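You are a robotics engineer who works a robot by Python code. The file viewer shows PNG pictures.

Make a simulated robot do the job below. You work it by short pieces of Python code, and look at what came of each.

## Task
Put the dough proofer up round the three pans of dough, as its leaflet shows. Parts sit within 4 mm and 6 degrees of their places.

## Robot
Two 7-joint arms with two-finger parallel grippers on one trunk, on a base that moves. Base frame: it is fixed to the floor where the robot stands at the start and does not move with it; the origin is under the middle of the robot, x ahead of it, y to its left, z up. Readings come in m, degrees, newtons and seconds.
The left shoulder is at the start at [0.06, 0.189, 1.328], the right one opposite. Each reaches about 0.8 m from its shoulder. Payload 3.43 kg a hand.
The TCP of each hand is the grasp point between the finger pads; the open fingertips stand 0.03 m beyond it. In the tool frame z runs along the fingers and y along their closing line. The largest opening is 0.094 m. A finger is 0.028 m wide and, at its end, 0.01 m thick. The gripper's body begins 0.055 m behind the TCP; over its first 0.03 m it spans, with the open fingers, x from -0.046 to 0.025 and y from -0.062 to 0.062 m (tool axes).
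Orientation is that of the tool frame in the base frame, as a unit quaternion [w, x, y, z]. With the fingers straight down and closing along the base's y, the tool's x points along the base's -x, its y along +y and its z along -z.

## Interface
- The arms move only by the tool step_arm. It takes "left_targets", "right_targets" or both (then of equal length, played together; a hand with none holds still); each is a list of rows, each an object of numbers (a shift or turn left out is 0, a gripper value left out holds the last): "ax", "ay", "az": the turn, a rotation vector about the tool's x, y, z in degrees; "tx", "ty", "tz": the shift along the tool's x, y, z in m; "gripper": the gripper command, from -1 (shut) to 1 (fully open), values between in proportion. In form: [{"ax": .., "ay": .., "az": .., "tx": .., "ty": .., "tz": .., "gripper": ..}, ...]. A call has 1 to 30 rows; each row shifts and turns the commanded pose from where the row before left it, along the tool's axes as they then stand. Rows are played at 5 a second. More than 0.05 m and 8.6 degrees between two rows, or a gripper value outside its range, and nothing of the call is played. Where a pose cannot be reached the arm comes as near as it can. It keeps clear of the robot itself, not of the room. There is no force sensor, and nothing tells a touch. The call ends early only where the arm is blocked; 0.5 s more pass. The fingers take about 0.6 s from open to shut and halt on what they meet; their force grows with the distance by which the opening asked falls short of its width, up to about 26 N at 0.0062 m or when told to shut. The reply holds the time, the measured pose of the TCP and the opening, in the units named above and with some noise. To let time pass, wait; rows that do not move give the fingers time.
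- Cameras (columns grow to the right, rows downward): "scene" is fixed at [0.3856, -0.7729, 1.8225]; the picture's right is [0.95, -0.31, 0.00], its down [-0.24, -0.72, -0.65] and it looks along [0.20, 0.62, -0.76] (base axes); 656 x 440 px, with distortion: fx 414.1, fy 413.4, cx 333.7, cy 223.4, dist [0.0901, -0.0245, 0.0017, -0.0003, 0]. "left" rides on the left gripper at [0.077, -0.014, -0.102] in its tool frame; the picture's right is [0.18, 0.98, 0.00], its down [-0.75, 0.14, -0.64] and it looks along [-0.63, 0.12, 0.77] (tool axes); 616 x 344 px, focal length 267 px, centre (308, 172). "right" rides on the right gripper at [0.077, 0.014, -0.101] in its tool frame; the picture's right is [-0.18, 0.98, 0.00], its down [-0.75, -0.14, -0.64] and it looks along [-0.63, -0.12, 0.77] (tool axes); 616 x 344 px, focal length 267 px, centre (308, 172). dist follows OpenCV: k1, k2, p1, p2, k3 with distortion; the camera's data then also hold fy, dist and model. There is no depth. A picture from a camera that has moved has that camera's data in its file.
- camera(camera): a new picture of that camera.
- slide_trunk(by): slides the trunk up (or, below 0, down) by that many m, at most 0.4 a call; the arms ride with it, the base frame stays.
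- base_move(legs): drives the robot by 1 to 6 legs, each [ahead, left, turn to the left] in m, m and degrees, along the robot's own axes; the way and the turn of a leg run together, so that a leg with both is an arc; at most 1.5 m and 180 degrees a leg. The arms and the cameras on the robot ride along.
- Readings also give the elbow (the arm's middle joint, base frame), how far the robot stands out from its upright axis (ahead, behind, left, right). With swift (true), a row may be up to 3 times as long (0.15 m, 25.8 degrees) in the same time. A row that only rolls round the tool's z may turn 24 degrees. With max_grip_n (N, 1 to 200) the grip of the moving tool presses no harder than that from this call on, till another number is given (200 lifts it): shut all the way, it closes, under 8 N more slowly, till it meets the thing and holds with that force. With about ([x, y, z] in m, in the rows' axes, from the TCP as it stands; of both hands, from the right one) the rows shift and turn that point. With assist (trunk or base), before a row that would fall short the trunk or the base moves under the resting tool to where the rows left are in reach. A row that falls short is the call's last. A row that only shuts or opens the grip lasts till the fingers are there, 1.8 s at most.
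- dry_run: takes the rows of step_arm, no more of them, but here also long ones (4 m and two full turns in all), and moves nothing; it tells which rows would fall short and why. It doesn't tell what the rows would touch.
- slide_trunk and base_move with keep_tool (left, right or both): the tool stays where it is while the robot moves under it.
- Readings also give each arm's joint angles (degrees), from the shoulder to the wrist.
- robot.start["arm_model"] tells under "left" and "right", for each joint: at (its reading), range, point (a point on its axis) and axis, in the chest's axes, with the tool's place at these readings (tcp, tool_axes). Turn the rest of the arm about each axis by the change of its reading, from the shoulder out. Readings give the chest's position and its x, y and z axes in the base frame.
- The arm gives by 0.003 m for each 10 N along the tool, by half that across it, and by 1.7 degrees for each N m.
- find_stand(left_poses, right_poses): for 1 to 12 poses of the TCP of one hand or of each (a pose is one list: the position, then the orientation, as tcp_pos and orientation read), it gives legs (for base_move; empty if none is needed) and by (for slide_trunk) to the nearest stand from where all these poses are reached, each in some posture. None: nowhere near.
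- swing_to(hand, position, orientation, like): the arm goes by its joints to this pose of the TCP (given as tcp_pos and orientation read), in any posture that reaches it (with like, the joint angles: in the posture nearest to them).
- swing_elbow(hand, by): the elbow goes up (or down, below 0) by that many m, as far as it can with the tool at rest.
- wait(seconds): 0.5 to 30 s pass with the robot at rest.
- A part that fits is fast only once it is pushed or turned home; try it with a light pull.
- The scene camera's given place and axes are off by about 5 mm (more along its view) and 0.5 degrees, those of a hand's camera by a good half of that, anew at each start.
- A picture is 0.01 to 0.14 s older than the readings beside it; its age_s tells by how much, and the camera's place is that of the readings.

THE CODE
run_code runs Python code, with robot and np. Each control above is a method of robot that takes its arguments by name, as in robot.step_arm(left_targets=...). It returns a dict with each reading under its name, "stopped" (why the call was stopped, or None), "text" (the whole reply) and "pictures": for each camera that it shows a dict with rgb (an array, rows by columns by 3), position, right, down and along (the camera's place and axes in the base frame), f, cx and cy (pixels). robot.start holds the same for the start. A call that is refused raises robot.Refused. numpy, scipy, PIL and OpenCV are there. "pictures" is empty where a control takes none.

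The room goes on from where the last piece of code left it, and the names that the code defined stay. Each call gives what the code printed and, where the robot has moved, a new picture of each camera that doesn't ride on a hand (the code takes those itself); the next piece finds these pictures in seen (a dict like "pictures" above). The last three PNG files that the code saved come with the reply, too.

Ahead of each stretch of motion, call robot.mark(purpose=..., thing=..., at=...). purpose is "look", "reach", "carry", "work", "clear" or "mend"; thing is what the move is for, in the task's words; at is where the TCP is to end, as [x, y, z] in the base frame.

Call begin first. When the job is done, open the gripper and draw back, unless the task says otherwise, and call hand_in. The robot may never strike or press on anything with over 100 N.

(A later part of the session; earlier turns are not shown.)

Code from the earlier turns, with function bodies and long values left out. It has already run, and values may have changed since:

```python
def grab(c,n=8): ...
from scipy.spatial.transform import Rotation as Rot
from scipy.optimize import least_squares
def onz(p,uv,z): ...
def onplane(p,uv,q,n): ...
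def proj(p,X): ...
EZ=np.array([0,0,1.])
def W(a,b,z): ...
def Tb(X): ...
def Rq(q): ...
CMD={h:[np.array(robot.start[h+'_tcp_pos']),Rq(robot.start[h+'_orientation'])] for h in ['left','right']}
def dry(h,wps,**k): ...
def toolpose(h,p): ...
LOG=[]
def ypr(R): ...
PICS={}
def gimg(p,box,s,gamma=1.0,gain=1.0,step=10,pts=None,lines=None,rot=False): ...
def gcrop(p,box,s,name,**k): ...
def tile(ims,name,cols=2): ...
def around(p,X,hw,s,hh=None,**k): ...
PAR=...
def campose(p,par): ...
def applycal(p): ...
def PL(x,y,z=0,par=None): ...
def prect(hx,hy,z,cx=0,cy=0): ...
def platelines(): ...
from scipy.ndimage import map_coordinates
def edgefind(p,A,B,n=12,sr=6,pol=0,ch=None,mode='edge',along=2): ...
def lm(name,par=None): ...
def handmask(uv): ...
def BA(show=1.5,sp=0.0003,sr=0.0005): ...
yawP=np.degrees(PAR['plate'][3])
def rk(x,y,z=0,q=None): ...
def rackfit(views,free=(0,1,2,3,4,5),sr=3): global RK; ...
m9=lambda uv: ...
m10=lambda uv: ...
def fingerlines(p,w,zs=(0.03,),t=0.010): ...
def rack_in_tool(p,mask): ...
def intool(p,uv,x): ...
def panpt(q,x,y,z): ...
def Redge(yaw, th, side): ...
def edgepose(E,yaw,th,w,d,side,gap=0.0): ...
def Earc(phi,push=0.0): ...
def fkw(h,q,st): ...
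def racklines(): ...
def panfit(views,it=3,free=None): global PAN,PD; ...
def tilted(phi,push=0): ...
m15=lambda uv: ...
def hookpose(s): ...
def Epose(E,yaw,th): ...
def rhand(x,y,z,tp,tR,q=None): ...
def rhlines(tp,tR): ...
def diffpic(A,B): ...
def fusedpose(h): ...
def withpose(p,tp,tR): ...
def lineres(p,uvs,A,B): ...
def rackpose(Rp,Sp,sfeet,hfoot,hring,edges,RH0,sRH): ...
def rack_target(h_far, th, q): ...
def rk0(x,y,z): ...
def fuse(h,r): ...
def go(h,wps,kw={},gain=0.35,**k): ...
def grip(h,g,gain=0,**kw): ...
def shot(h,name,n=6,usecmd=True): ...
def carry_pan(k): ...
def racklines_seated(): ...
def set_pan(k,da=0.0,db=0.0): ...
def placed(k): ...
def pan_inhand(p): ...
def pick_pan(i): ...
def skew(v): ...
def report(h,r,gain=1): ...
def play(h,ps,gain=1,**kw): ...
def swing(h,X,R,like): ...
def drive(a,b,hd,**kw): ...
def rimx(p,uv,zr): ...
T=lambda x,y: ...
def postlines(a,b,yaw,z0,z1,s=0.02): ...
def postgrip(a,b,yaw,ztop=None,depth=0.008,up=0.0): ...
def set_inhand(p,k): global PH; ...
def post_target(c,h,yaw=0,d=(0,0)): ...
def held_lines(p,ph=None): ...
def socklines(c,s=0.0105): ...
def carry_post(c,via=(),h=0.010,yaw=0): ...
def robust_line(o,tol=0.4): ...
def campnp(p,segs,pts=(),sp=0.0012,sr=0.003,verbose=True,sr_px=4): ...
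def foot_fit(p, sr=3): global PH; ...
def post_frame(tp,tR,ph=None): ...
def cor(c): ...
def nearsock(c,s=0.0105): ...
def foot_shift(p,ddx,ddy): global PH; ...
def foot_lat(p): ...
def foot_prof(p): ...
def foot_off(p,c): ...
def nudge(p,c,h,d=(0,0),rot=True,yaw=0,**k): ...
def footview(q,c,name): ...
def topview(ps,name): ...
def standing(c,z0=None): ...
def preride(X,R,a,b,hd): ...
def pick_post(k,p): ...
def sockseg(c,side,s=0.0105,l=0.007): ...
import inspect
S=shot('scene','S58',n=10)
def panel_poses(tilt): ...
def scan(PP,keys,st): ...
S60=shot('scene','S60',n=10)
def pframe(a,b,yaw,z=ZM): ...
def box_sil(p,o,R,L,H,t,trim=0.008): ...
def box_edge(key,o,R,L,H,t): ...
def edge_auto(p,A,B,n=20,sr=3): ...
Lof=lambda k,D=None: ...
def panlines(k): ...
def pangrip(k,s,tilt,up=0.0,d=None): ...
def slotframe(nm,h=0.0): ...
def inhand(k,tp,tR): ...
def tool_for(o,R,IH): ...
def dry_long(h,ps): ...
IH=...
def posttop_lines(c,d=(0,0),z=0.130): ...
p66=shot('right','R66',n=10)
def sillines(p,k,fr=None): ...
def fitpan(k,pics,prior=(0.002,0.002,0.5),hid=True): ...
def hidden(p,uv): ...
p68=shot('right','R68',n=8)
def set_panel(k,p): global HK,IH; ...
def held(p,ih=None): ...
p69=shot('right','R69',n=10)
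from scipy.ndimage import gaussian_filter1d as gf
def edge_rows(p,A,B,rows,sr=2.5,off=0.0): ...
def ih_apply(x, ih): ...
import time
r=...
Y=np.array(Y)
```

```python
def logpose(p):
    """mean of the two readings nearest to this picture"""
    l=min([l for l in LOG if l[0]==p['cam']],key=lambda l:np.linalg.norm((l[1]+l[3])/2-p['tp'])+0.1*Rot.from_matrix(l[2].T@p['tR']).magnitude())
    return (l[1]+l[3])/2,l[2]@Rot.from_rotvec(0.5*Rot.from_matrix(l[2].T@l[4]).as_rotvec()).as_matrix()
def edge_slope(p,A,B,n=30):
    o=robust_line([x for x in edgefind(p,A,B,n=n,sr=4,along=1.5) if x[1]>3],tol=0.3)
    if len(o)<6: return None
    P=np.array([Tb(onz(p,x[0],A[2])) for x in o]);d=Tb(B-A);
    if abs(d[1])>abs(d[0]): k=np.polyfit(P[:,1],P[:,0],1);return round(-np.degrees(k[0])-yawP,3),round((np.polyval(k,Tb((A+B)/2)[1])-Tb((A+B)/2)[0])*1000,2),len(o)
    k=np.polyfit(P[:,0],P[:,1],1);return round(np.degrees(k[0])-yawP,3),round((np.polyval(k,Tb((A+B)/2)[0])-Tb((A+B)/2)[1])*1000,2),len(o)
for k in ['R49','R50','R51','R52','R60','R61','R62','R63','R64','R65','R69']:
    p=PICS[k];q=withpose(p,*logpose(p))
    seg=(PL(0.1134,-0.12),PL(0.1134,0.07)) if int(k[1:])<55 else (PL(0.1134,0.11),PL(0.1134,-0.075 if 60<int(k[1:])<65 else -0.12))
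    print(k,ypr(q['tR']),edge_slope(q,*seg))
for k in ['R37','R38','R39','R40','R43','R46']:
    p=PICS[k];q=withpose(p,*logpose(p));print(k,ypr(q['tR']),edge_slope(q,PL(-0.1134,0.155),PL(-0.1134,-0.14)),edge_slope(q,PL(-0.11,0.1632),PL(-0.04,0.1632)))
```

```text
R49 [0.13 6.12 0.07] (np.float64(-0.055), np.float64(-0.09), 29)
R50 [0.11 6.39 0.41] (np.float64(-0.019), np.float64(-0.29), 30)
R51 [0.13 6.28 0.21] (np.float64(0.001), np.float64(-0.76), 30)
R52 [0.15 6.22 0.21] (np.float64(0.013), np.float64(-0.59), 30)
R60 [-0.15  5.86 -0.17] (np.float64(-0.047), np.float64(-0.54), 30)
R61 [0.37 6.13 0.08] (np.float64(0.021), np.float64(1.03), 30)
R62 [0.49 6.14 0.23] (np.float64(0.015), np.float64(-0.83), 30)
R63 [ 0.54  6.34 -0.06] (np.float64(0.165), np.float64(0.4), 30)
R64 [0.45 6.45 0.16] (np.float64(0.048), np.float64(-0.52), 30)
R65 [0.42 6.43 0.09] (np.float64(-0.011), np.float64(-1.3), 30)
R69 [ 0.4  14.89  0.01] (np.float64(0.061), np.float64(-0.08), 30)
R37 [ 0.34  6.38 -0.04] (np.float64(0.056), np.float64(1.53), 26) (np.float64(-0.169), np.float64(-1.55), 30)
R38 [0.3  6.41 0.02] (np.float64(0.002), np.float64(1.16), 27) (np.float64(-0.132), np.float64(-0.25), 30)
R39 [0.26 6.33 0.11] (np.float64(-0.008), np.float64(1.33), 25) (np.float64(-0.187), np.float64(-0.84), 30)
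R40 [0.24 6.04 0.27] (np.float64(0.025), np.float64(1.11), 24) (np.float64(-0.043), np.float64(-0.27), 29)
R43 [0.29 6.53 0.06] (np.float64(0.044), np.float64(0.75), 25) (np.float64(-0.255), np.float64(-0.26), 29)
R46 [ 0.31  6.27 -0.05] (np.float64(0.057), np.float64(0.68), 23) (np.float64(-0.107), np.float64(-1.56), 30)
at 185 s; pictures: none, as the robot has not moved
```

```python
import copy
PAR0=copy.deepcopy(PAR)
PXY=lambda c:np.array([-0.0951 if c[0]=='F' else 0.0951,0.145 if c[1]=='L' else -0.145])
def eobs(p,A,B,n=24,sr=3,tol=0.3,minn=5):
    o=robust_line([x for x in edgefind(p,A,B,n=n,sr=sr,along=1.5) if x[1]>3],tol=tol)
    return [x[0] for x in o] if len(o)>=minn else None
DATA={}
def addpic(k,segs):
    p=PICS[k];q0=withpose(p,*logpose(p))
    q=campnp(q0,[(PL(*a),PL(*b),None,0) for a,b in segs],verbose=False)
    ob=[]
    for a,b in segs:
        uv=eobs(q,PL(*a),PL(*b))
        if uv: ob.append(('plate',a,b,uv))
    DATA[k]=dict(q0=q0,q=q,ob=ob)
hx,hy=0.1134,0.1632
for k in['R49','R50','R51','R52']: addpic(k,[((hx,-0.12),(hx,0.07)),((0.07,-hy),(0.104,-hy))])
for k in['R61','R62','R63','R64']: addpic(k,[((hx,0.118),(hx,-0.075)),((0.07,hy),(0.108,hy))])
for k in['R37','R38','R39','R40','R43','R46']: addpic(k,[((-hx,0.155),(-hx,-0.14)),((-0.11,hy),(-0.04,hy))])
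for k in['R54','R55','R56','R57']: addpic(k,[((-hx,-0.16),(-hx,-0.10)),((-0.1105,-hy),(-0.07,-hy))])
addpic('R65',[((hx,0.118),(hx,-0.12)),((0.075,hy),(0.108,hy))]);addpic('R69',[((hx,0.07),(hx,-0.12)),((0.085,hy),(0.11,hy))]);addpic('R60',[((hx,0.12),(hx,-0.12)),((0.07,hy),(0.11,hy))])
def addpost(k,c,edges,z0=0.025,z1=0.122):
    q=DATA[k]['q']
    for e in edges:
        xy=PXY(c)+e;uv=eobs(q,PL(*xy,z0),PL(*xy,z1),sr=2.2)
        if uv:
            DATA[k]['ob'].append(('post',c,e,uv));r_=lineres(q,uv,PL(*xy,z0),PL(*xy,z1));print(k,c,e,len(uv),r_[:3].mean().round(2),r_[-3:].mean().round(2))
addpost('R65','BL',[(-0.01,0.0026),(-0.01,-0.0026),(-0.01,-0.01)])
addpost('R69','BL',[(-0.01,0.0026),(-0.01,0.01)])
for k in('R69','R60'): addpost(k,'BR',[(-0.01,-0.01),(0.01,0.01),(-0.01,0.01),(0.0026,0.01),(-0.0026,0.01)],z0=0.04)
tile([gimg(DATA['R65']['q'],(275,0,325,100),8,step=10),gimg(DATA['R69']['q'],(35,35,135,135),8,step=10)],'t.png')
```

```text
R65 BL (-0.01, 0.0026) 24 -0.13 -0.13
R65 BL (-0.01, -0.0026) 24 0.0 0.2
R65 BL (-0.01, -0.01) 15 -0.5 -0.23
R69 BL (-0.01, 0.0026) 24 0.37 0.37
R69 BL (-0.01, 0.01) 17 0.4 -0.33
R69 BR (-0.01, -0.01) 22 -0.7 -0.8
R69 BR (0.01, 0.01) 24 -0.4 -0.5
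R69 BR (-0.01, 0.01) 22 -0.6 -0.4
R69 BR (0.0026, 0.01) 24 -0.3 -0.53
R69 BR (-0.0026, 0.01) 24 -0.6 -0.67
R60 BR (-0.01, -0.01) 13 -0.27 -0.23
R60 BR (0.01, 0.01) 16 -0.07 0.07
R60 BR (-0.01, 0.01) 23 0.47 -0.1
R60 BR (0.0026, 0.01) 24 0.2 0.17
R60 BR (-0.0026, 0.01) 24 -0.1 -0.1
at 185 s; pictures: t.png
```

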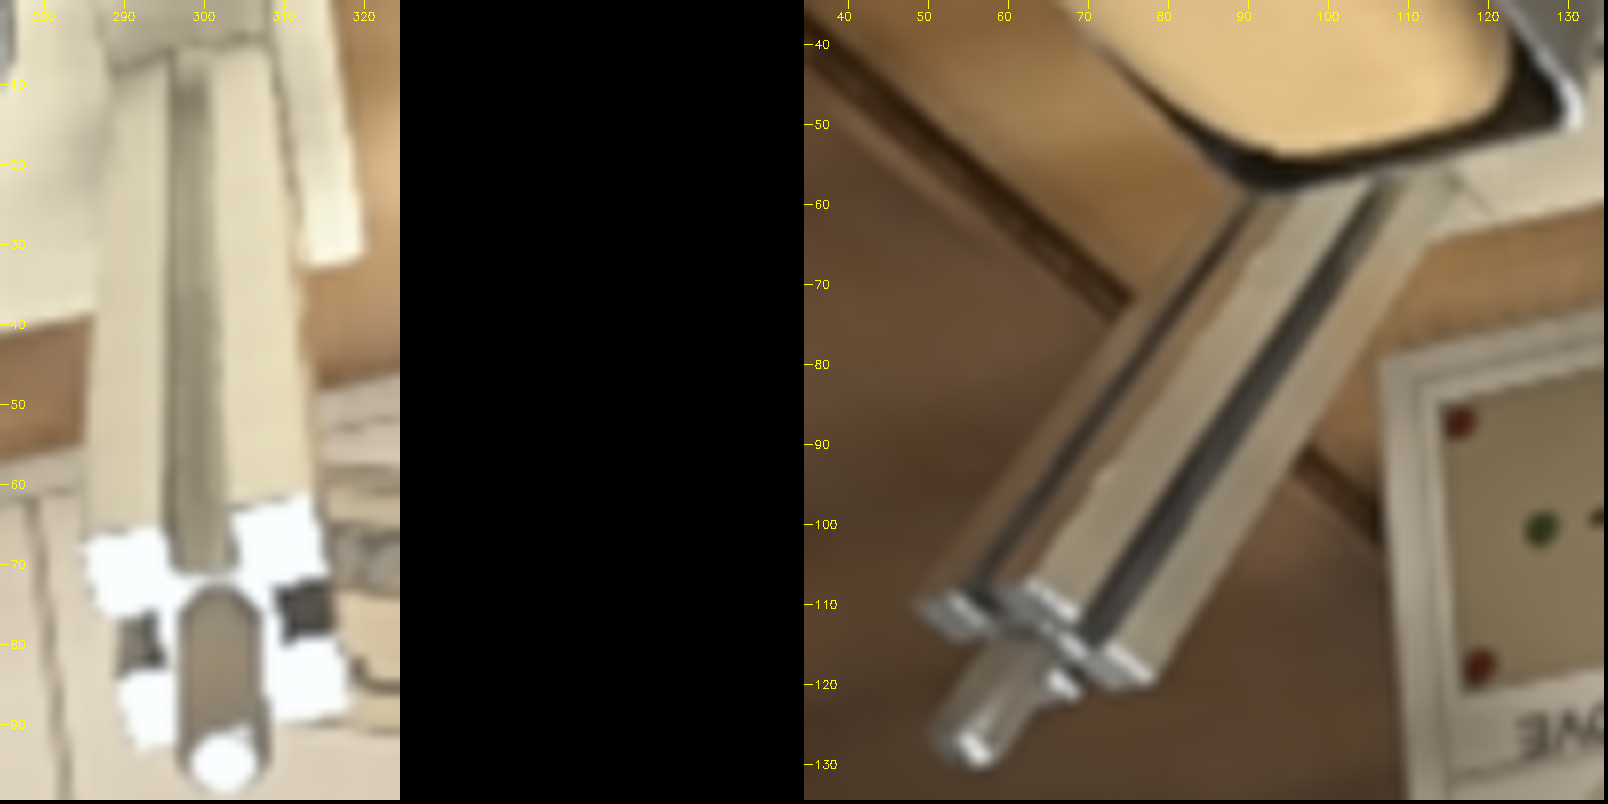

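```python
PE=[]
for key,rows in[((0,0,1),range(3,100,6)),((0,1,1),range(3,100,6)),((0,0,0),range(3,64,5)),((0,1,0),range(3,76,5)),((2,1,1),range(84,100,3))]:
    o=edge_rows(p68,*box_edge(key,*held(p68),0.178,0.129,0.004),rows,sr=2.0);m=np.median([x[2] for x in o]);PE.append((key,[x[0] for x in o if abs(x[2]-m)<0.35]))
def BA2(wpanel):
    ks=list(DATA);n=len(ks);c0=PAR0['right'];pl0=PAR0['plate']
    def unp(x):
        par=dict(PAR0);par['right']=c0+x[:6];par['plate']=pl0+x[6:10];return par,x[10:12],dict(BL=x[12:14],BR=x[14:16]),x[16:19],x[19:].reshape(n,6)
    def mk(p,tp,tR,par):
        q=dict(p);q['tp']=tp;q['tR']=tR;o,R=campose(q,par);q['position']=o;q['right'],q['down'],q['along']=R;return q
    def f(x):
        par,dd,po,ih,dv=unp(x);out=[x[:3]/0.001,x[3:6]/0.005,x[6:9]/0.001,x[9:10]/0.002,dd/0.0003,x[12:16]/0.0004,ih/np.array([0.0002,1,1])*np.array([1,1/wpanel,1/wpanel]),(dv/np.r_[[0.0007]*3,[np.radians(0.045)]*3]).ravel()]
        for k,d in zip(ks,dv):
            q0=DATA[k]['q0'];q=mk(q0,q0['tp']+d[:3],Rot.from_rotvec(d[3:]).as_matrix()@q0['tR'],par)
            for o in DATA[k]['ob']:
                if o[0]=='plate':
                    adj=lambda a:(a[0]+np.sign(a[0])*dd[0]*(abs(a[0])==hx),a[1]+np.sign(a[1])*dd[1]*(abs(a[1])==hy))
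                    A,B=PL(*adj(o[1]),par=par),PL(*adj(o[2]),par=par);sg=0.08
                else:
                    xy=PXY(o[1])+o[2]+po[o[1]];A,B=PL(*xy,0,par=par),PL(*xy,0.13,par=par);sg=0.15
                r_=lineres(q,o[3],A,B);out.append((r_-r_.mean())/(sg*np.sqrt(len(r_)/4)));out.append([r_.mean()/(sg*1.5)])
        q=mk(p68,p68['tp'],p68['tR'],par);fr=held(q,ih_apply([ih[0],ih[1],ih[2],0,0],IH))
        for key,uv in PE:
            r_=lineres(q,uv,*box_edge(key,*fr,0.178,0.129,0.004));sg=0.25 if key[2]==1 and key[0]==0 else 0.08;out.append((r_-r_.mean())/(sg*np.sqrt(len(r_)/4)));out.append([r_.mean()/(sg*1.5)])
        return np.concatenate(out)
    s=least_squares(f,np.zeros(19+6*n),x_scale=0.001,max_nfev=8);C=np.sqrt(np.diag(np.linalg.inv(s.jac.T@s.jac)))
    print('cost',round(s.cost,1),'cam mm',(s.x[:3]*1000).round(2),'rot',np.degrees(s.x[3:6]).round(3),'+-',np.degrees(C[3:6]).round(3),'plate',(s.x[6:9]*1000).round(2),np.degrees(s.x[9]).round(3),'dims',(s.x[10:12]*1000).round(2),'posts',(s.x[12:16]*1000).round(2),'ih',(s.x[16]*1000).round(2),np.degrees(s.x[17:19]).round(3),'+-',np.degrees(C[17:19]).round(3))
    return unp(s.x)
t0=time.time();res_a=BA2(np.radians(1.0));print(time.time()-t0);res_b=BA2(np.radians(0.03))
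```

```text
cost 286.8 cam mm [ 0.09 -0.12 -0.51] rot [-0.171  0.024 -0.012] +- [0.055 0.067 0.052] plate [ 0.24  0.23 -0.23] -0.019 dims [-0.45 -0.18] posts [-0.07 -0.36 -0.18 -0.12] ih -0.0 [-0.06  -0.131] +- [0.084 0.085]
13.424635648727417
cost 288.2 cam mm [-0.09 -0.25 -0.92] rot [-0.225  0.051 -0.062] +- [0.039 0.065 0.041] plate [ 0.39  0.38 -0.15] 0.019 dims [-0.44 -0.15] posts [-0.08 -0.4  -0.18 -0.12] ih -0.0 [-0.008 -0.015] +- [0.028 0.028]
at 185 s; pictures: none, as the robot has not moved
```

```python
PAR['right']=res_b[0]['right'];PAR['plate']=res_b[0]['plate'];PAR['pdim']=np.array([0.113,0.163]);hx,hy=0.113,0.163;yawP=np.degrees(PAR['plate'][3])
PXY=lambda c:np.array([-0.095 if c[0]=='F' else 0.095,0.145 if c[1]=='L' else -0.145])
SLOT=dict(left=(0,0.145,0),right=(0,-0.145,0),back=(0.095,0,90),front=(-0.095,0,90))
PO=dict(BL=res_b[2]['BL'],BR=res_b[2]['BR'],FL=np.zeros(2),FR=np.zeros(2))
QQ={k:withpose(DATA[k]['q0'],DATA[k]['q0']['tp']+d[:3],Rot.from_rotvec(d[3:]).as_matrix()@DATA[k]['q0']['tR']) for k,d in zip(DATA,res_b[4])}
def toPL(X): return Rot.from_euler('z',-PAR['plate'][3]).as_matrix()@(Tb(X)-PAR['plate'][:3])
def post_lat(q,c,z0=0.003,z1=0.04):
    out={}
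    for nm,y in[('R',-0.01),('gR',-0.0026),('gL',0.0026),('L',0.01)]:
        xy=PXY(c)+(-0.01,y);A,B=PL(*xy,z0),PL(*xy,z1);nrm=PL(1,0,0)-PL(0,0,0)
        v=[toPL(onplane(q,x[0],A,nrm))[1]-xy[1] for x in edgefind(q,A,B,n=10,sr=2,along=1.5) if x[1]>3]
        if v: out[nm]=round(float(np.median(v))*1000,2)
    return out
for k,c in[('R40','FL'),('R43','FL'),('R46','FL'),('R57','FR'),('R52','BR'),('R64','BL'),('R65','BL')]: print(k,c,post_lat(QQ[k],c),post_lat(QQ[k],c,0.07,0.12))
q68=withpose(p68,p68['tp'],p68['tR']);fr=held(q68)
print(proj(q68,[fr[0]+fr[1]@np.array(x) for x in[(0.085,0,0),(0.089,0,0.004),(0.086,0,0)]]))
im=q68['rgb'].mean(2);print([(v,round(float(map_coordinates(im,[[v],[u]],order=1)[0]),1)) for v,u in zip(range(70,90),np.interp(range(70,90),[70,80,90],[304.3,306.4,307.4]))])
tile([around(QQ['R46'],PL(*PXY('FL'),0),25,14,step=5,lines=standing('FL')),around(QQ['R57'],PL(*PXY('FR'),0),25,14,step=5,lines=standing('FR'))],'t.png')
```

```text
R40 FL {'R': 0.16, 'gR': 0.0, 'gL': 0.04, 'L': 0.73} {'R': 0.0, 'gR': -0.24, 'gL': -0.11, 'L': 0.8}
R43 FL {'R': -0.04, 'gR': 0.47, 'gL': 0.34, 'L': 0.83} {'R': 0.46, 'gR': 0.43, 'gL': 0.46, 'L': 0.83}
R46 FL {'R': -0.08, 'gR': -0.16, 'gL': -0.19, 'L': 0.72} {'R': -0.37, 'gR': -0.52, 'gL': -0.36, 'L': 0.74}
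R57 FR {'R': -0.08, 'gR': -0.39, 'gL': -0.43, 'L': 0.65} {'R': -0.77, 'gR': -0.79, 'gL': -0.61, 'L': 0.75}
R52 BR {'R': -0.96, 'gR': -0.63, 'gL': -0.64, 'L': 0.55} {'R': -0.76, 'gR': -0.83, 'gL': -0.7, 'L': -0.53}
R64 BL {'R': -0.68, 'gR': -0.74, 'gL': -0.73, 'L': 1.0} {'R': -1.0, 'gR': -0.66, 'gL': -0.91, 'L': -0.17}
R65 BL {'R': 0.14, 'gR': -0.37, 'gL': -0.2, 'L': -0.36} {'R': -0.3, 'gR': -0.56, 'gL': -0.32, 'L': -0.22}
[[306.0857  77.4324]
 [307.0923  83.5779]
 [306.2805  78.327 ]]
[(70, 117.6), (71, 117.9), (72, 117.8), (73, 117.6), (74, 116.7), (75, 117.0), (76, 117.9), (77, 115.9), (78, 113.3), (79, 112.2), (80, 112.8), (81, 113.4), (82, 113.3), (83, 111.4), (84, 108.0), (85, 107.3), (86, 107.3), (87, 107.3), (88, 107.5), (89, 107.9)]
at 185 s; pictures: t.png
```

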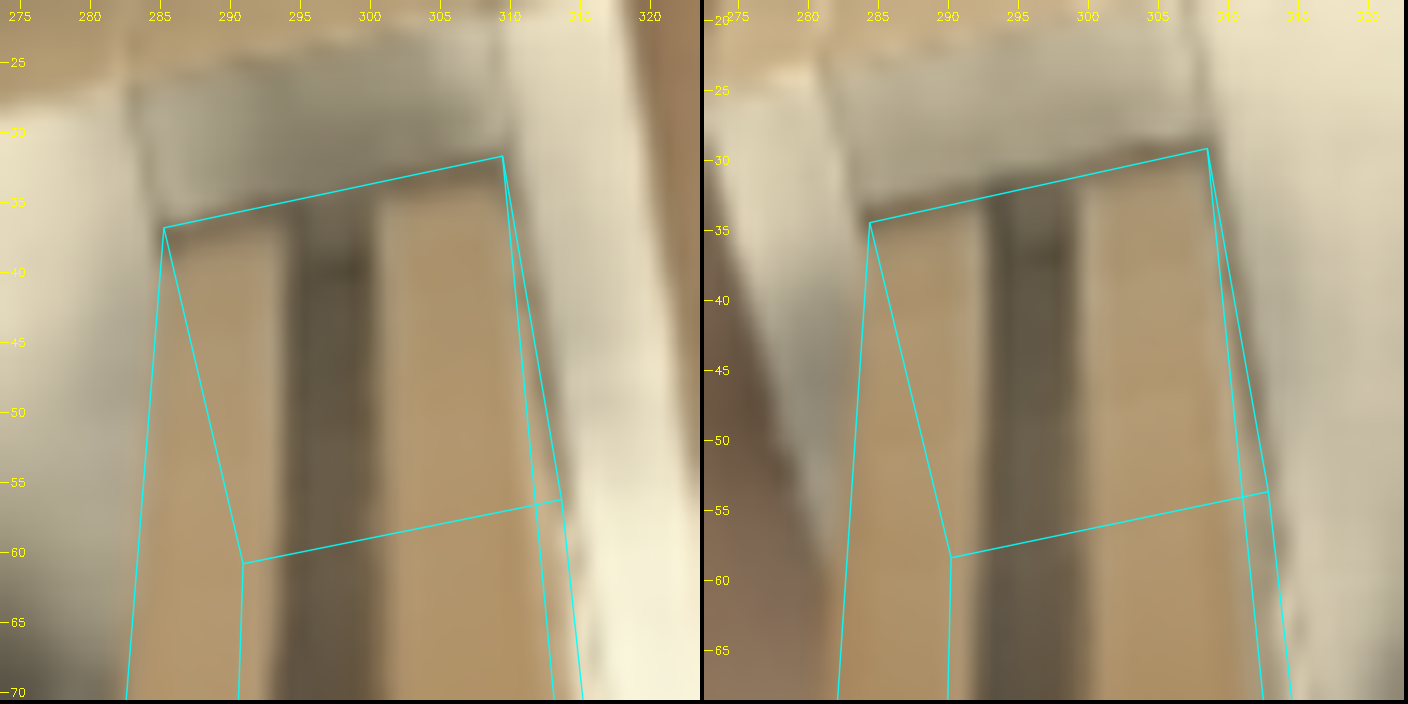

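```python
PO['FL']=np.array([0.0003,-0.0001]);PO['FR']=np.array([0.0001,-0.0002]);PO['BL']=np.array([0.0,-0.00037]);PO['BR']=np.array([-0.0002,-0.0002])
ENDS=dict(left=('FL','BL'),right=('FR','BR'),back=('BR','BL'),front=('FR','FL'))
def pe(c,e,z0=0.03,z1=0.122): xy=PXY(c)+PO[c]+e;return (PL(*xy,z0),PL(*xy,z1),0.15)
def pnp2(p,segs,pts=(),sp=0.0007,sr=0.045,start=None):
    tp0,tR0=logpose(p);q=start or withpose(p,tp0,tR0)
    for it,s_ in enumerate((3,2,1.6)):
        ob=[]
        for A,B,sg in segs:
            uv=eobs(q,A,B,sr=s_+(0 if sg>0.1 else 1))
            if uv: ob.append((A,B,uv,sg))
        mk=lambda x:withpose(p,tp0+x[:3],Rot.from_rotvec(x[3:]).as_matrix()@tR0)
        def f(x):
            qq=mk(x);out=[x[:3]/sp,x[3:]/np.radians(sr)]
            for A,B,uv,sg in ob: r_=lineres(qq,uv,A,B);out+=[(r_-r_.mean())/(sg*np.sqrt(len(r_)/4)),[r_.mean()/(sg*1.5)]]
            return np.concatenate(out+[(proj(qq,X)[0]-uv)/sg for X,uv,sg in pts])
        s=least_squares(f,np.zeros(6),x_scale=0.001,loss='soft_l1');q=mk(s.x)
    print('dev',(Tb(s.x[:3])*1000).round(1),np.degrees(Tb(s.x[3:])).round(2),'res',[(len(uv),float(lineres(q,uv,A,B).mean().round(2))) for A,B,uv,sg in ob],[(proj(q,X)[0]-uv).round(1) for X,uv,sg in pts])
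    return q
def slot2(nm,h=0.0,d=(0,0)):
    n_,f_=[PL(*(PXY(c)+PO[c]),h) for c in ENDS[nm]];x=(f_-n_)/np.linalg.norm(f_-n_);y=np.cross(EZ,x);return (n_+f_)/2+x*d[0]+y*d[1],np.c_[x,y,EZ]
def pan_off(q,nm):
    o,R=held(q);so,sR=slot2(nm);L=Lof(HK)
    n_,f_=[sR.T@(o+R@np.array([s*L/2,0,0])-so)-np.array([s*L/2,0,0]) for s in(-1,1)]
    print('near',(n_*1000).round(2),'far',(f_*1000).round(2),'turn',np.degrees(Rot.from_matrix(sR.T@R).as_rotvec()).round(2));return n_,f_
def pan_nudge(q,nm,h,d=(0,0),rot=True,yaw=0):
    so,sR=slot2(nm,h,d);X,Rt=tool_for(so,Rot.from_euler('z',yaw,degrees=True).as_matrix()@sR,IH)
    if not rot: Rt=q['tR'];X=so-Rt@IH[0]
    return CMD['right'][0]+(X-q['tp']),Rt@q['tR'].T@CMD['right'][1]
def pan_view(q,nm,name='t.png',hw=22):
    o,R=held(q);X=o+R@np.array([Lof(HK)/2,0,0]);c=ENDS[nm][1];L=Lof(HK)/2
    ol=[[o+R@np.array(x) for x in[(L-0.04,y,0),(L-0.004,y,0),(L,y,0.004),(L,y,0.03)]] for y in(-0.002,0.002)]
    tile([around(q,X,hw,15,step=5),around(q,X,hw,15,step=5,lines=ol+posttop_lines(c,PO[c]))],name)
def segs_left(): return [(PL(hx,0.07),PL(hx,-0.12),0.08),(PL(0.085,hy),PL(0.11,hy),0.1),pe('BL',(-0.01,0.0026),0.02,0.11),pe('BR',(-0.01,-0.01)),pe('BR',(0.01,0.01),0.04),pe('BR',(0.0026,0.01)),pe('BR',(-0.0026,0.01))]
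q69=pnp2(p69,segs_left());pan_off(q69,'left');pan_off(QQ['R69'],'left');pan_view(q69,'left')
```

```text
dev [-0.3  0.2  0.6] [-0.   -0.01 -0.02] res [(24, 0.04), (20, -0.04), (24, 0.26), (18, -0.22), (24, 0.03), (24, 0.1), (24, -0.08)] []
near [ -0.84  -2.43 163.06] far [ -0.84  -1.58 162.69] turn [0.01 0.12 0.27]
near [ -0.69  -2.49 162.82] far [ -0.69  -1.63 162.42] turn [0.02 0.13 0.28]
at 185 s; pictures: t.png
```

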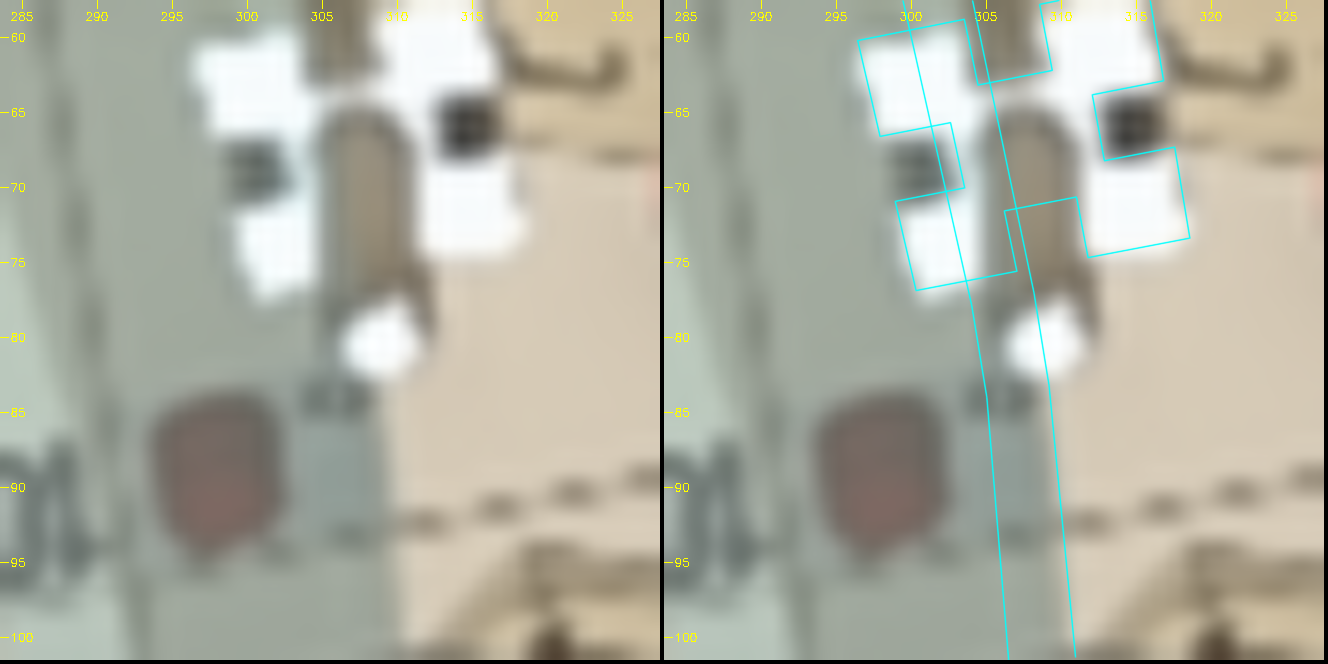

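```python
X1,Rt=pan_nudge(q69,'left',0.156);X2,_=pan_nudge(q69,'left',0.1325)
go('right',[(X1,Rt),(X2,Rt)],v=0.008,acc=0.004,blend=0.003,gain=0)
p70=shot('right','R70',n=10)
q70=pnp2(p70,segs_left());pan_off(q70,'left');pan_view(q70,'left')
```

```text
right t 186.2 stop None tcp [0.5711 0.0564 1.1535] [-0.12 15.05 -0.05] err mm [-0.9  0.8  0.7] deg [-0.05  0.08 -0.07] w 0.0033 q [120, 3, 39, 111, 30, 16, -58]
dev [-0.5  0.4  0.6] [-0.    0.01 -0.02] res [(24, 0.04), (23, -0.02), (24, 0.19), (19, -0.25), (24, 0.01), (24, 0.08), (24, -0.08)] []
near [ -1.03   2.22 133.08] far [ -1.03   1.39 133.16] turn [-0.05 -0.02 -0.27]
at 186 s; pictures: scene, t.png
```

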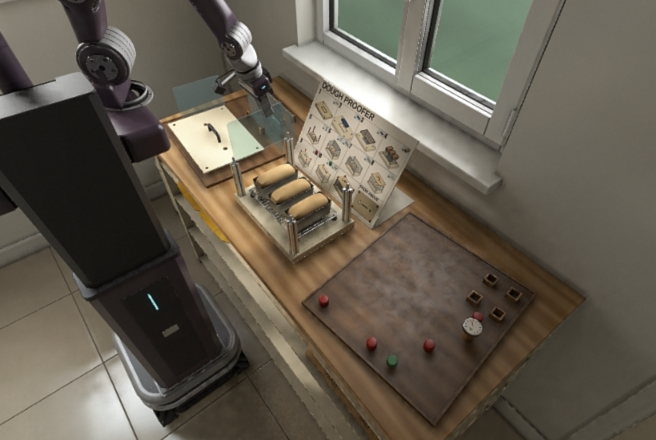

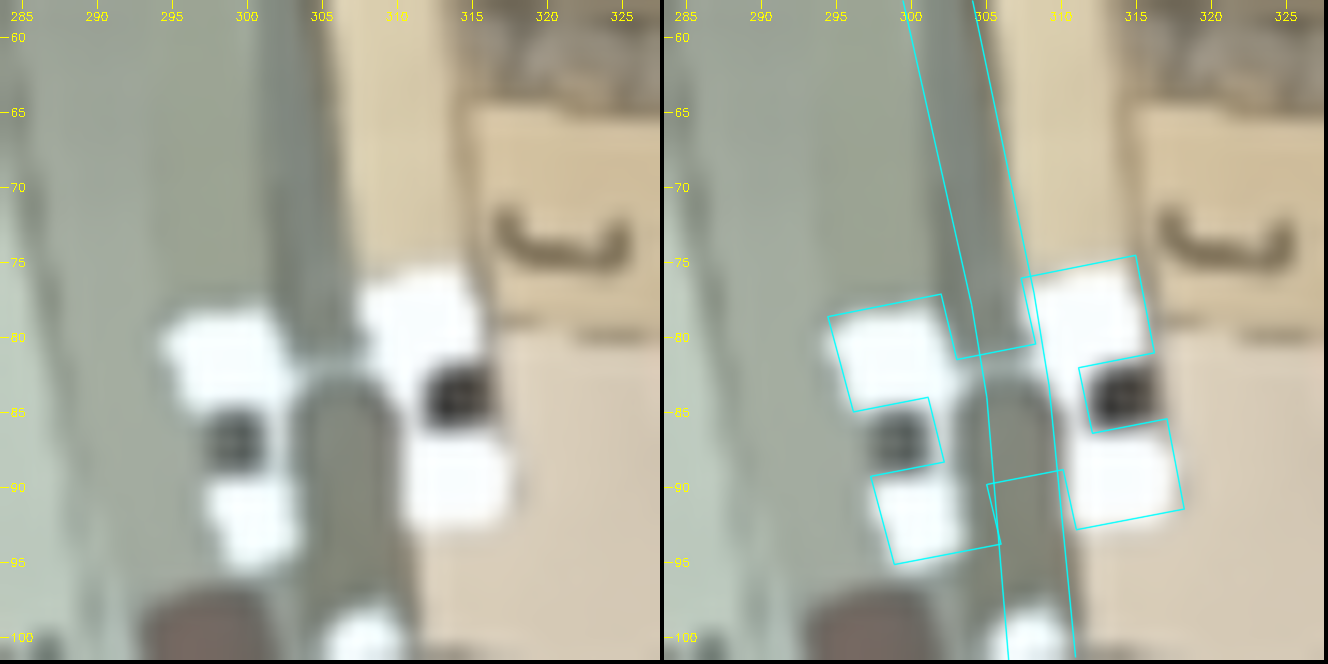

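```python
def partial(X,Rt,k,kr=None,z_full=True):
    p,R=CMD['right'];dR=Rot.from_matrix(Rt@R.T).as_rotvec();d=(X-p)*k
    if z_full: d[2]=(X-p)[2]
    return p+d,Rot.from_rotvec(dR*(k if kr is None else kr)).as_matrix()@R
X,Rt=partial(*pan_nudge(q70,'left',0.1318),0.7)
print(Tb(X-CMD['right'][0])*1000, np.degrees(Tb(Rot.from_matrix(Rt@CMD['right'][1].T).as_rotvec())))
go('right',[(X,Rt)],v=0.001,acc=0.001,gain=0)
p71=shot('right','R71',n=10)
q71=pnp2(p71,segs_left());pan_off(q71,'left');pan_view(q71,'left')
```

```text
[ 0.763  -1.2511 -1.3311] [0.0363 0.0171 0.187 ]
right t 187.5 stop None tcp [0.5711 0.0555 1.153 ] [ 0.3  15.07 -0.11] err mm [-1.7  1.2  1.5] deg [-0.14  0.05  0.15] w 0.0033 q [121, 3, 39, 111, 30, 16, -59]
dev [ 0.4  0.1 -0.1] [-0.03  0.01  0.02] res [(24, -0.0), (24, -0.09), (24, 0.16), (20, -0.16), (24, 0.02), (24, 0.15), (24, 0.0)] []
near [ -0.19  -0.08 131.92] far [ -0.19   0.48 132.03] turn [-0.13 -0.04  0.18]
at 188 s; pictures: scene, t.png
```

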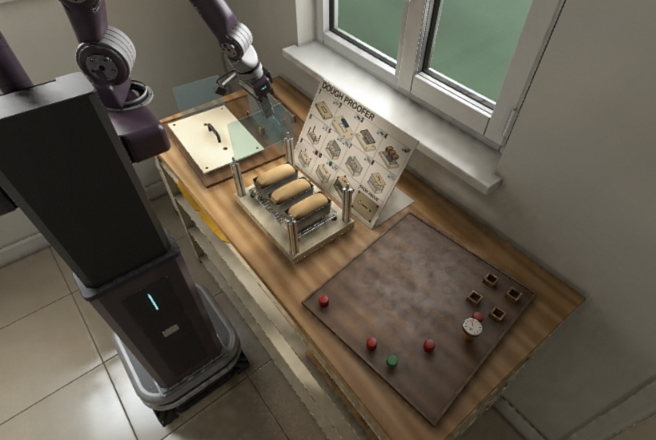

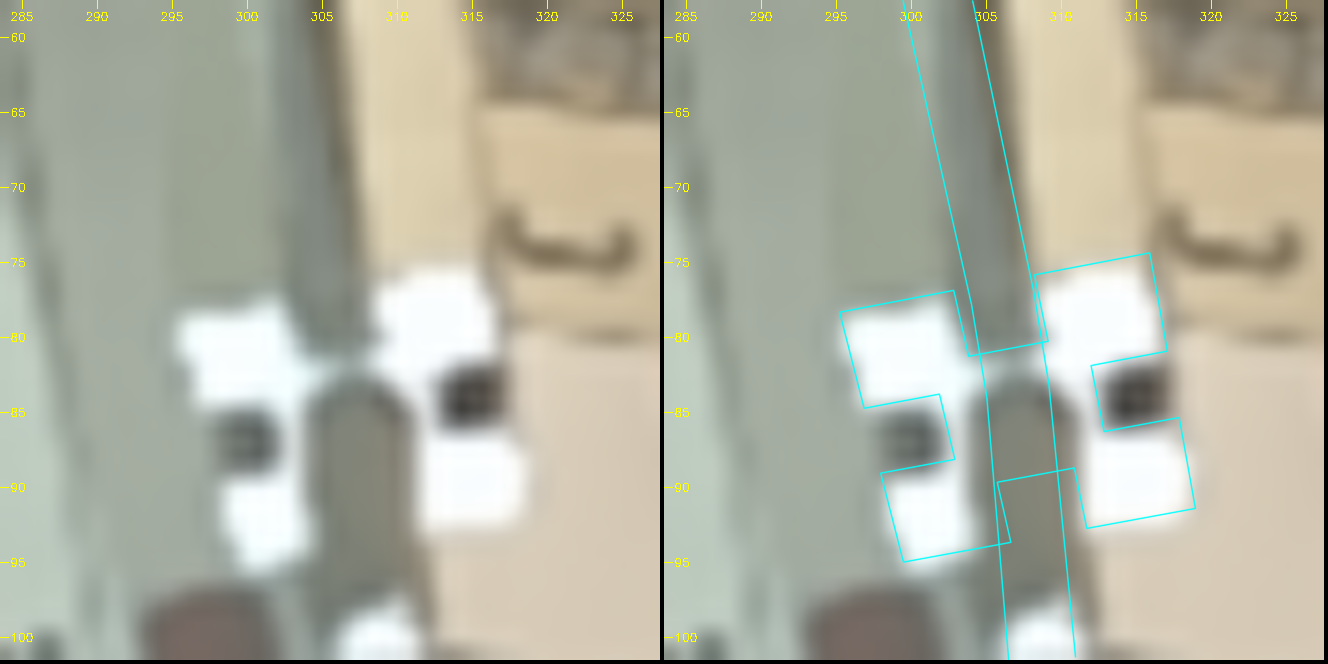

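```python
X=CMD['right'][0]+W(0.0003,-0.0001,-0.009)
go('right',[(X,None)],v=0.002,acc=0.002,gain=0)
p72=shot('right','R72',n=10)
q72=pnp2(p72,segs_left());pan_off(q72,'left');pan_view(q72,'left')
S72=shot('scene','S72',n=10)
tile([around(s_,PL(*PXY('FL'),0.1),28,12,step=10) for s_ in (S60,S72)],'s.png')
```

```text
right t 188.7 stop None tcp [0.5727 0.0565 1.1436] [ 0.36 15.01 -0.13] err mm [-0.4  2.2  1.1] deg [-0.16  0.11  0.2 ] w 0.0033 q [120, 4, 41, 110, 32, 15, -61]
dev [-0.4 -0.3  0.3] [-0.  0. -0.] res [(24, 0.03), (24, 0.02), (24, 0.0), (23, -0.22), (24, -0.01), (24, 0.14), (24, -0.05)] []
near [  0.59   0.41 123.03] far [  0.59   1.07 122.97] turn [-0.13  0.02  0.21]
at 189 s; pictures: scene, t.png, s.png
```

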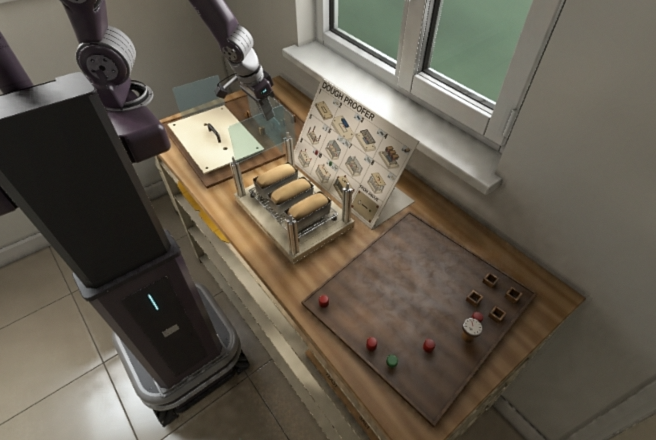

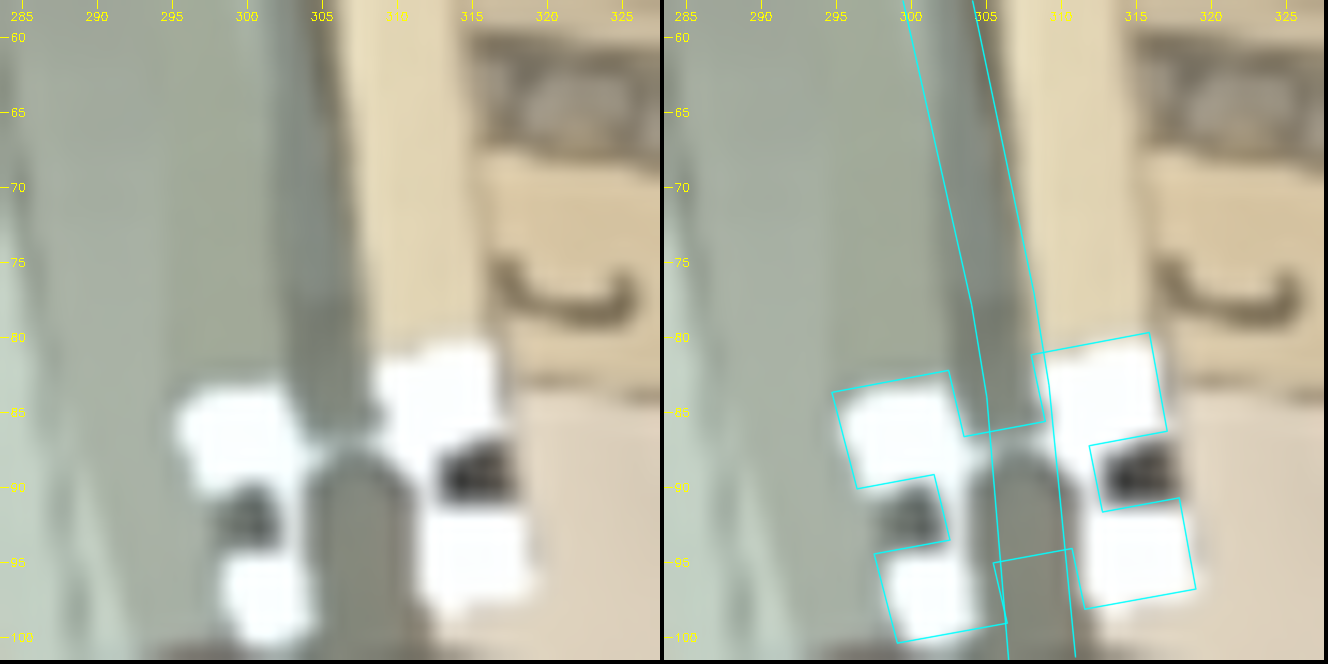

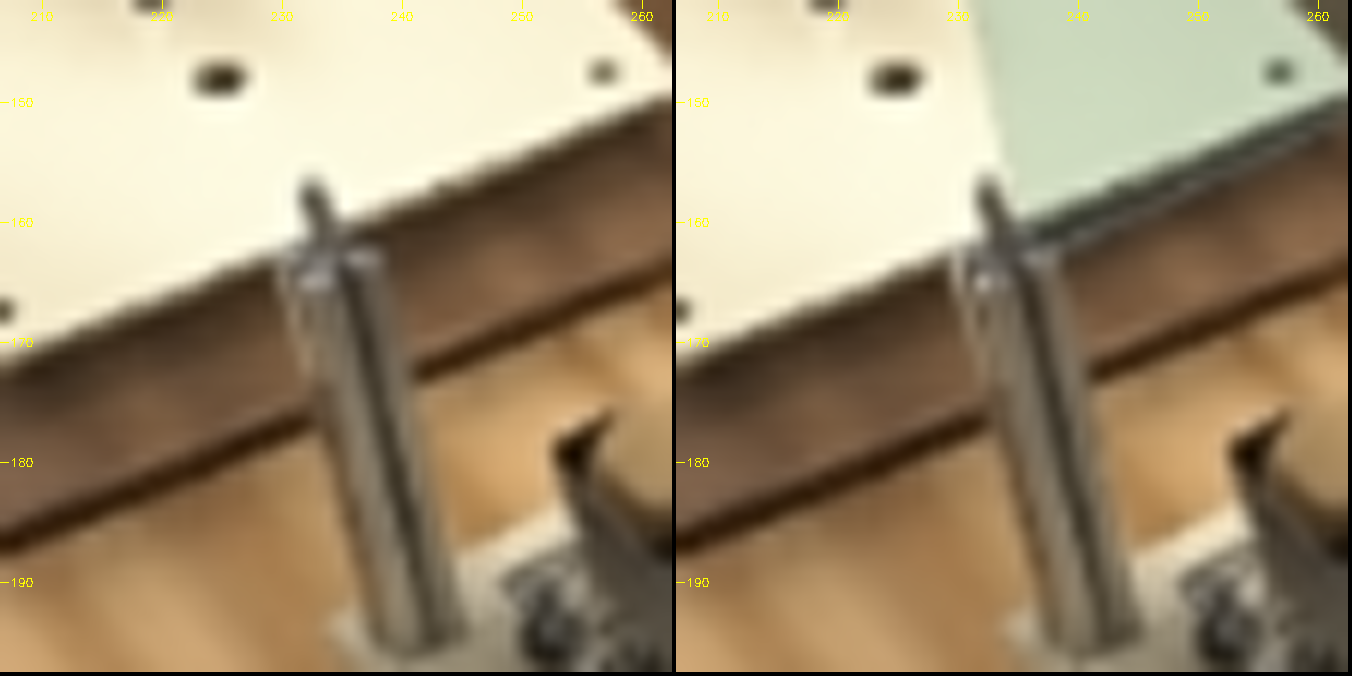

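```python
X,Rt=partial(*pan_nudge(q72,'left',0.030),0.8,kr=0.4)
dry('right',[(X,Rt)],v=0.012,acc=0.005)
go('right',[(X,Rt)],v=0.012,acc=0.005,gain=0)
p73=shot('right','R73',n=10)
q73=pnp2(p73,[(PL(hx,0.07),PL(hx,-0.12),0.08),(PL(0.05,hy),PL(0.11,hy),0.1),pe('BR',(-0.01,-0.01)),pe('BR',(0.0026,0.01))]);pan_off(q73,'left')
gcrop(q73,(150,0,450,180),5,'r.png',step=20,lines=standing('BL')+platelines()+sillines(q73,HK,held(q73)))
```

```text
10 rows; every row is in reach
right t 191.2 stop None tcp [0.5719 0.0544 1.0518] [ 0.32 14.95 -0.08] err mm [-0.7  1.1  2.2] deg [-0.16  0.18  0.26] w 0.0033 q [121, 4, 71, 86, 50, 10, -80]
dev [-0.4  0.8 -0.1] [-0.01  0.01  0.  ] res [(7, -0.0), (24, 0.0), (8, -0.21), (23, 0.17)] []
near [-0.41 -0.42 30.87] far [-0.41  0.16 30.62] turn [-0.08  0.08  0.19]
at 191 s; pictures: scene, r.png
```

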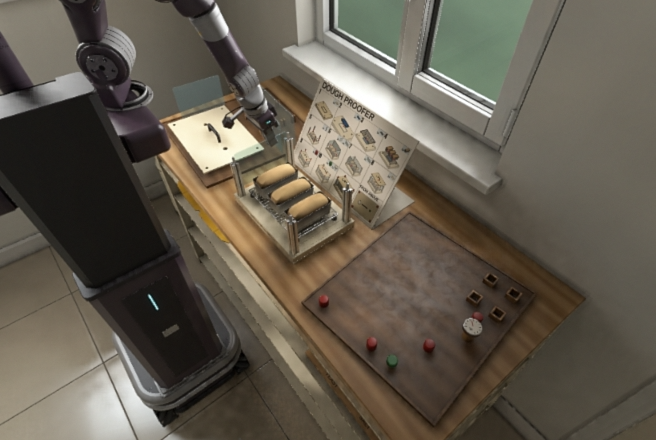

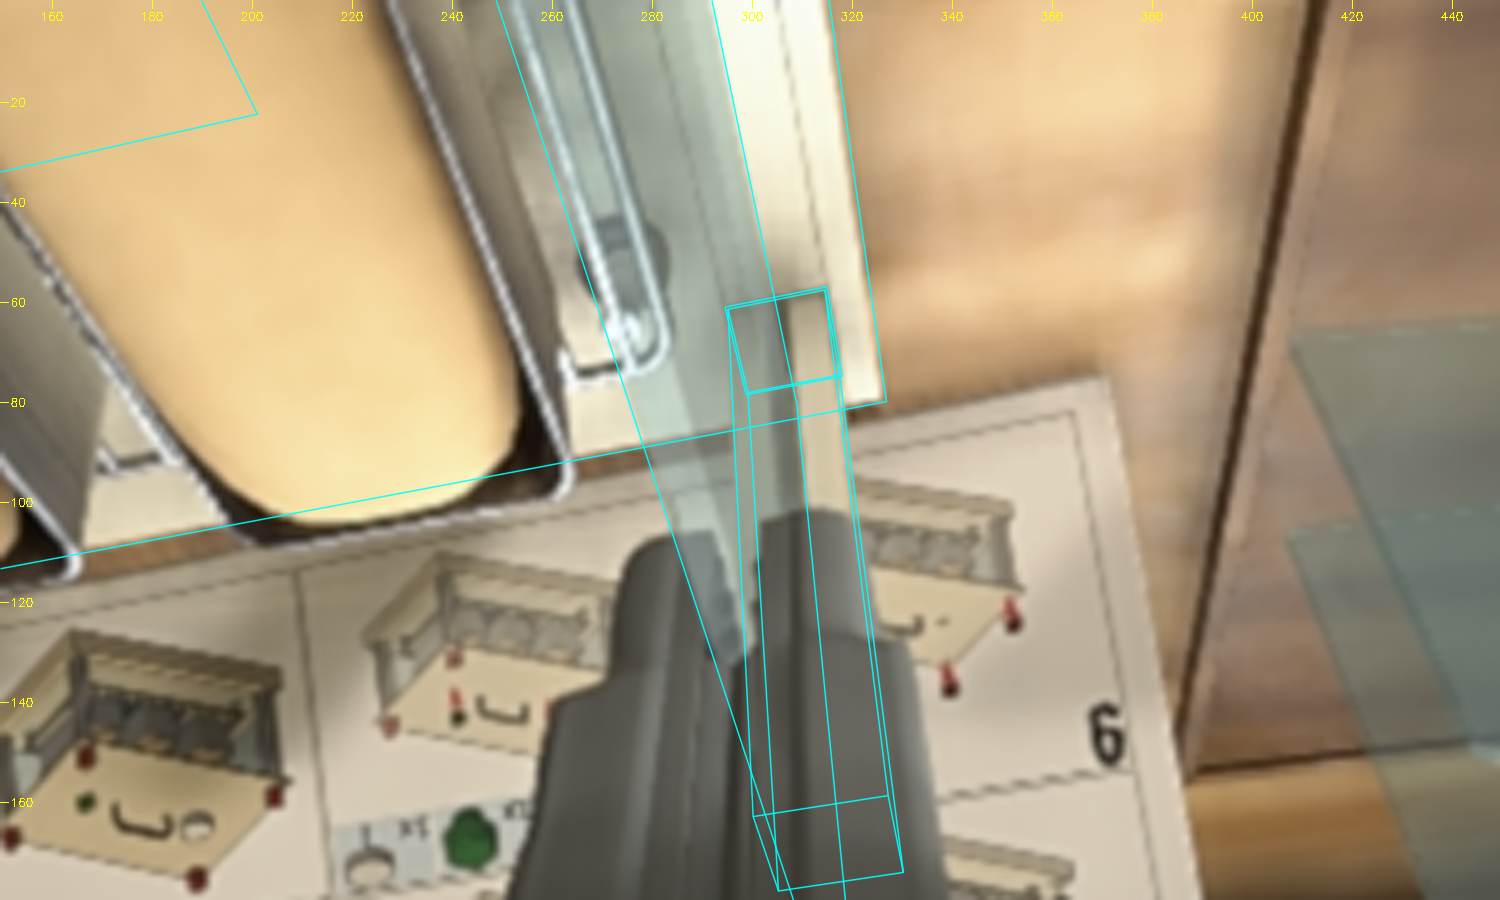

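```python
X,Rt=pan_nudge(q73,'left',-0.0010,rot=False)
go('right',[(X,Rt)],v=0.008,acc=0.004,gain=0)
p74=shot('right','R74',n=10)
q74=pnp2(p74,[(PL(hx,0.13),PL(hx,0.11),0.08),(PL(hx,0.158),PL(hx,0.162),0.2),(PL(0.03,hy),PL(0.11,hy),0.1)]);pan_off(q74,'left')
gcrop(q74,(220,0,380,130),8,'r.png',step=20,lines=platelines()+sillines(q74,HK,held(q74)))
fitpan('P4',[withpose(p66,p66['tp'],p66['tR'])|{'open':True},S60,S,PICS['L2']])
```

```text
right t 192.5 stop None tcp [0.5709 0.0539 1.021 ] [ 0.36 14.98 -0.1 ] err mm [-2.1  0.5  3.2] deg [-0.18  0.14  0.29] w 0.0033 q [121, 5, 79, 77, 54, 10, -84]
dev [ 0.1  0.9 -0. ] [ 0.01  0.   -0.03] res [(24, 0.01), (24, 0.09), (24, -0.01)] []
near [-0.85 -0.78  0.08] far [-0.85 -0.19 -0.05] turn [-0.08  0.04  0.19]
P4 [ 0.5755  0.5725 -4.3962] was [ 0.5767  0.5731 -4.5647] [((0, 0, 0), 32, -1.3), ((0, 1, 1), 18, -1.59), ((2, 0, 0), 22, -0.36), ((2, 1, 1), 37, -0.62), ((0, 0, 0), 40, -0.1), ((0, 1, 1), 40, 0.06), ((2, 0, 1), 38, 0.02), ((2, 1, 0), 40, -0.01), ((0, 0, 0), 40, -0.09), ((0, 1, 1), 40, 0.05), ((2, 0, 1), 38, 0.03), ((2, 1, 0), 40, -0.03), ((0, 0, 0), 40, -0.53), ((0, 1, 1), 40, -0.71), ((2, 0, 1), 37, 0.66), ((2, 1, 0), 38, 0.57)]
at 192 s; pictures: scene, r.png
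```

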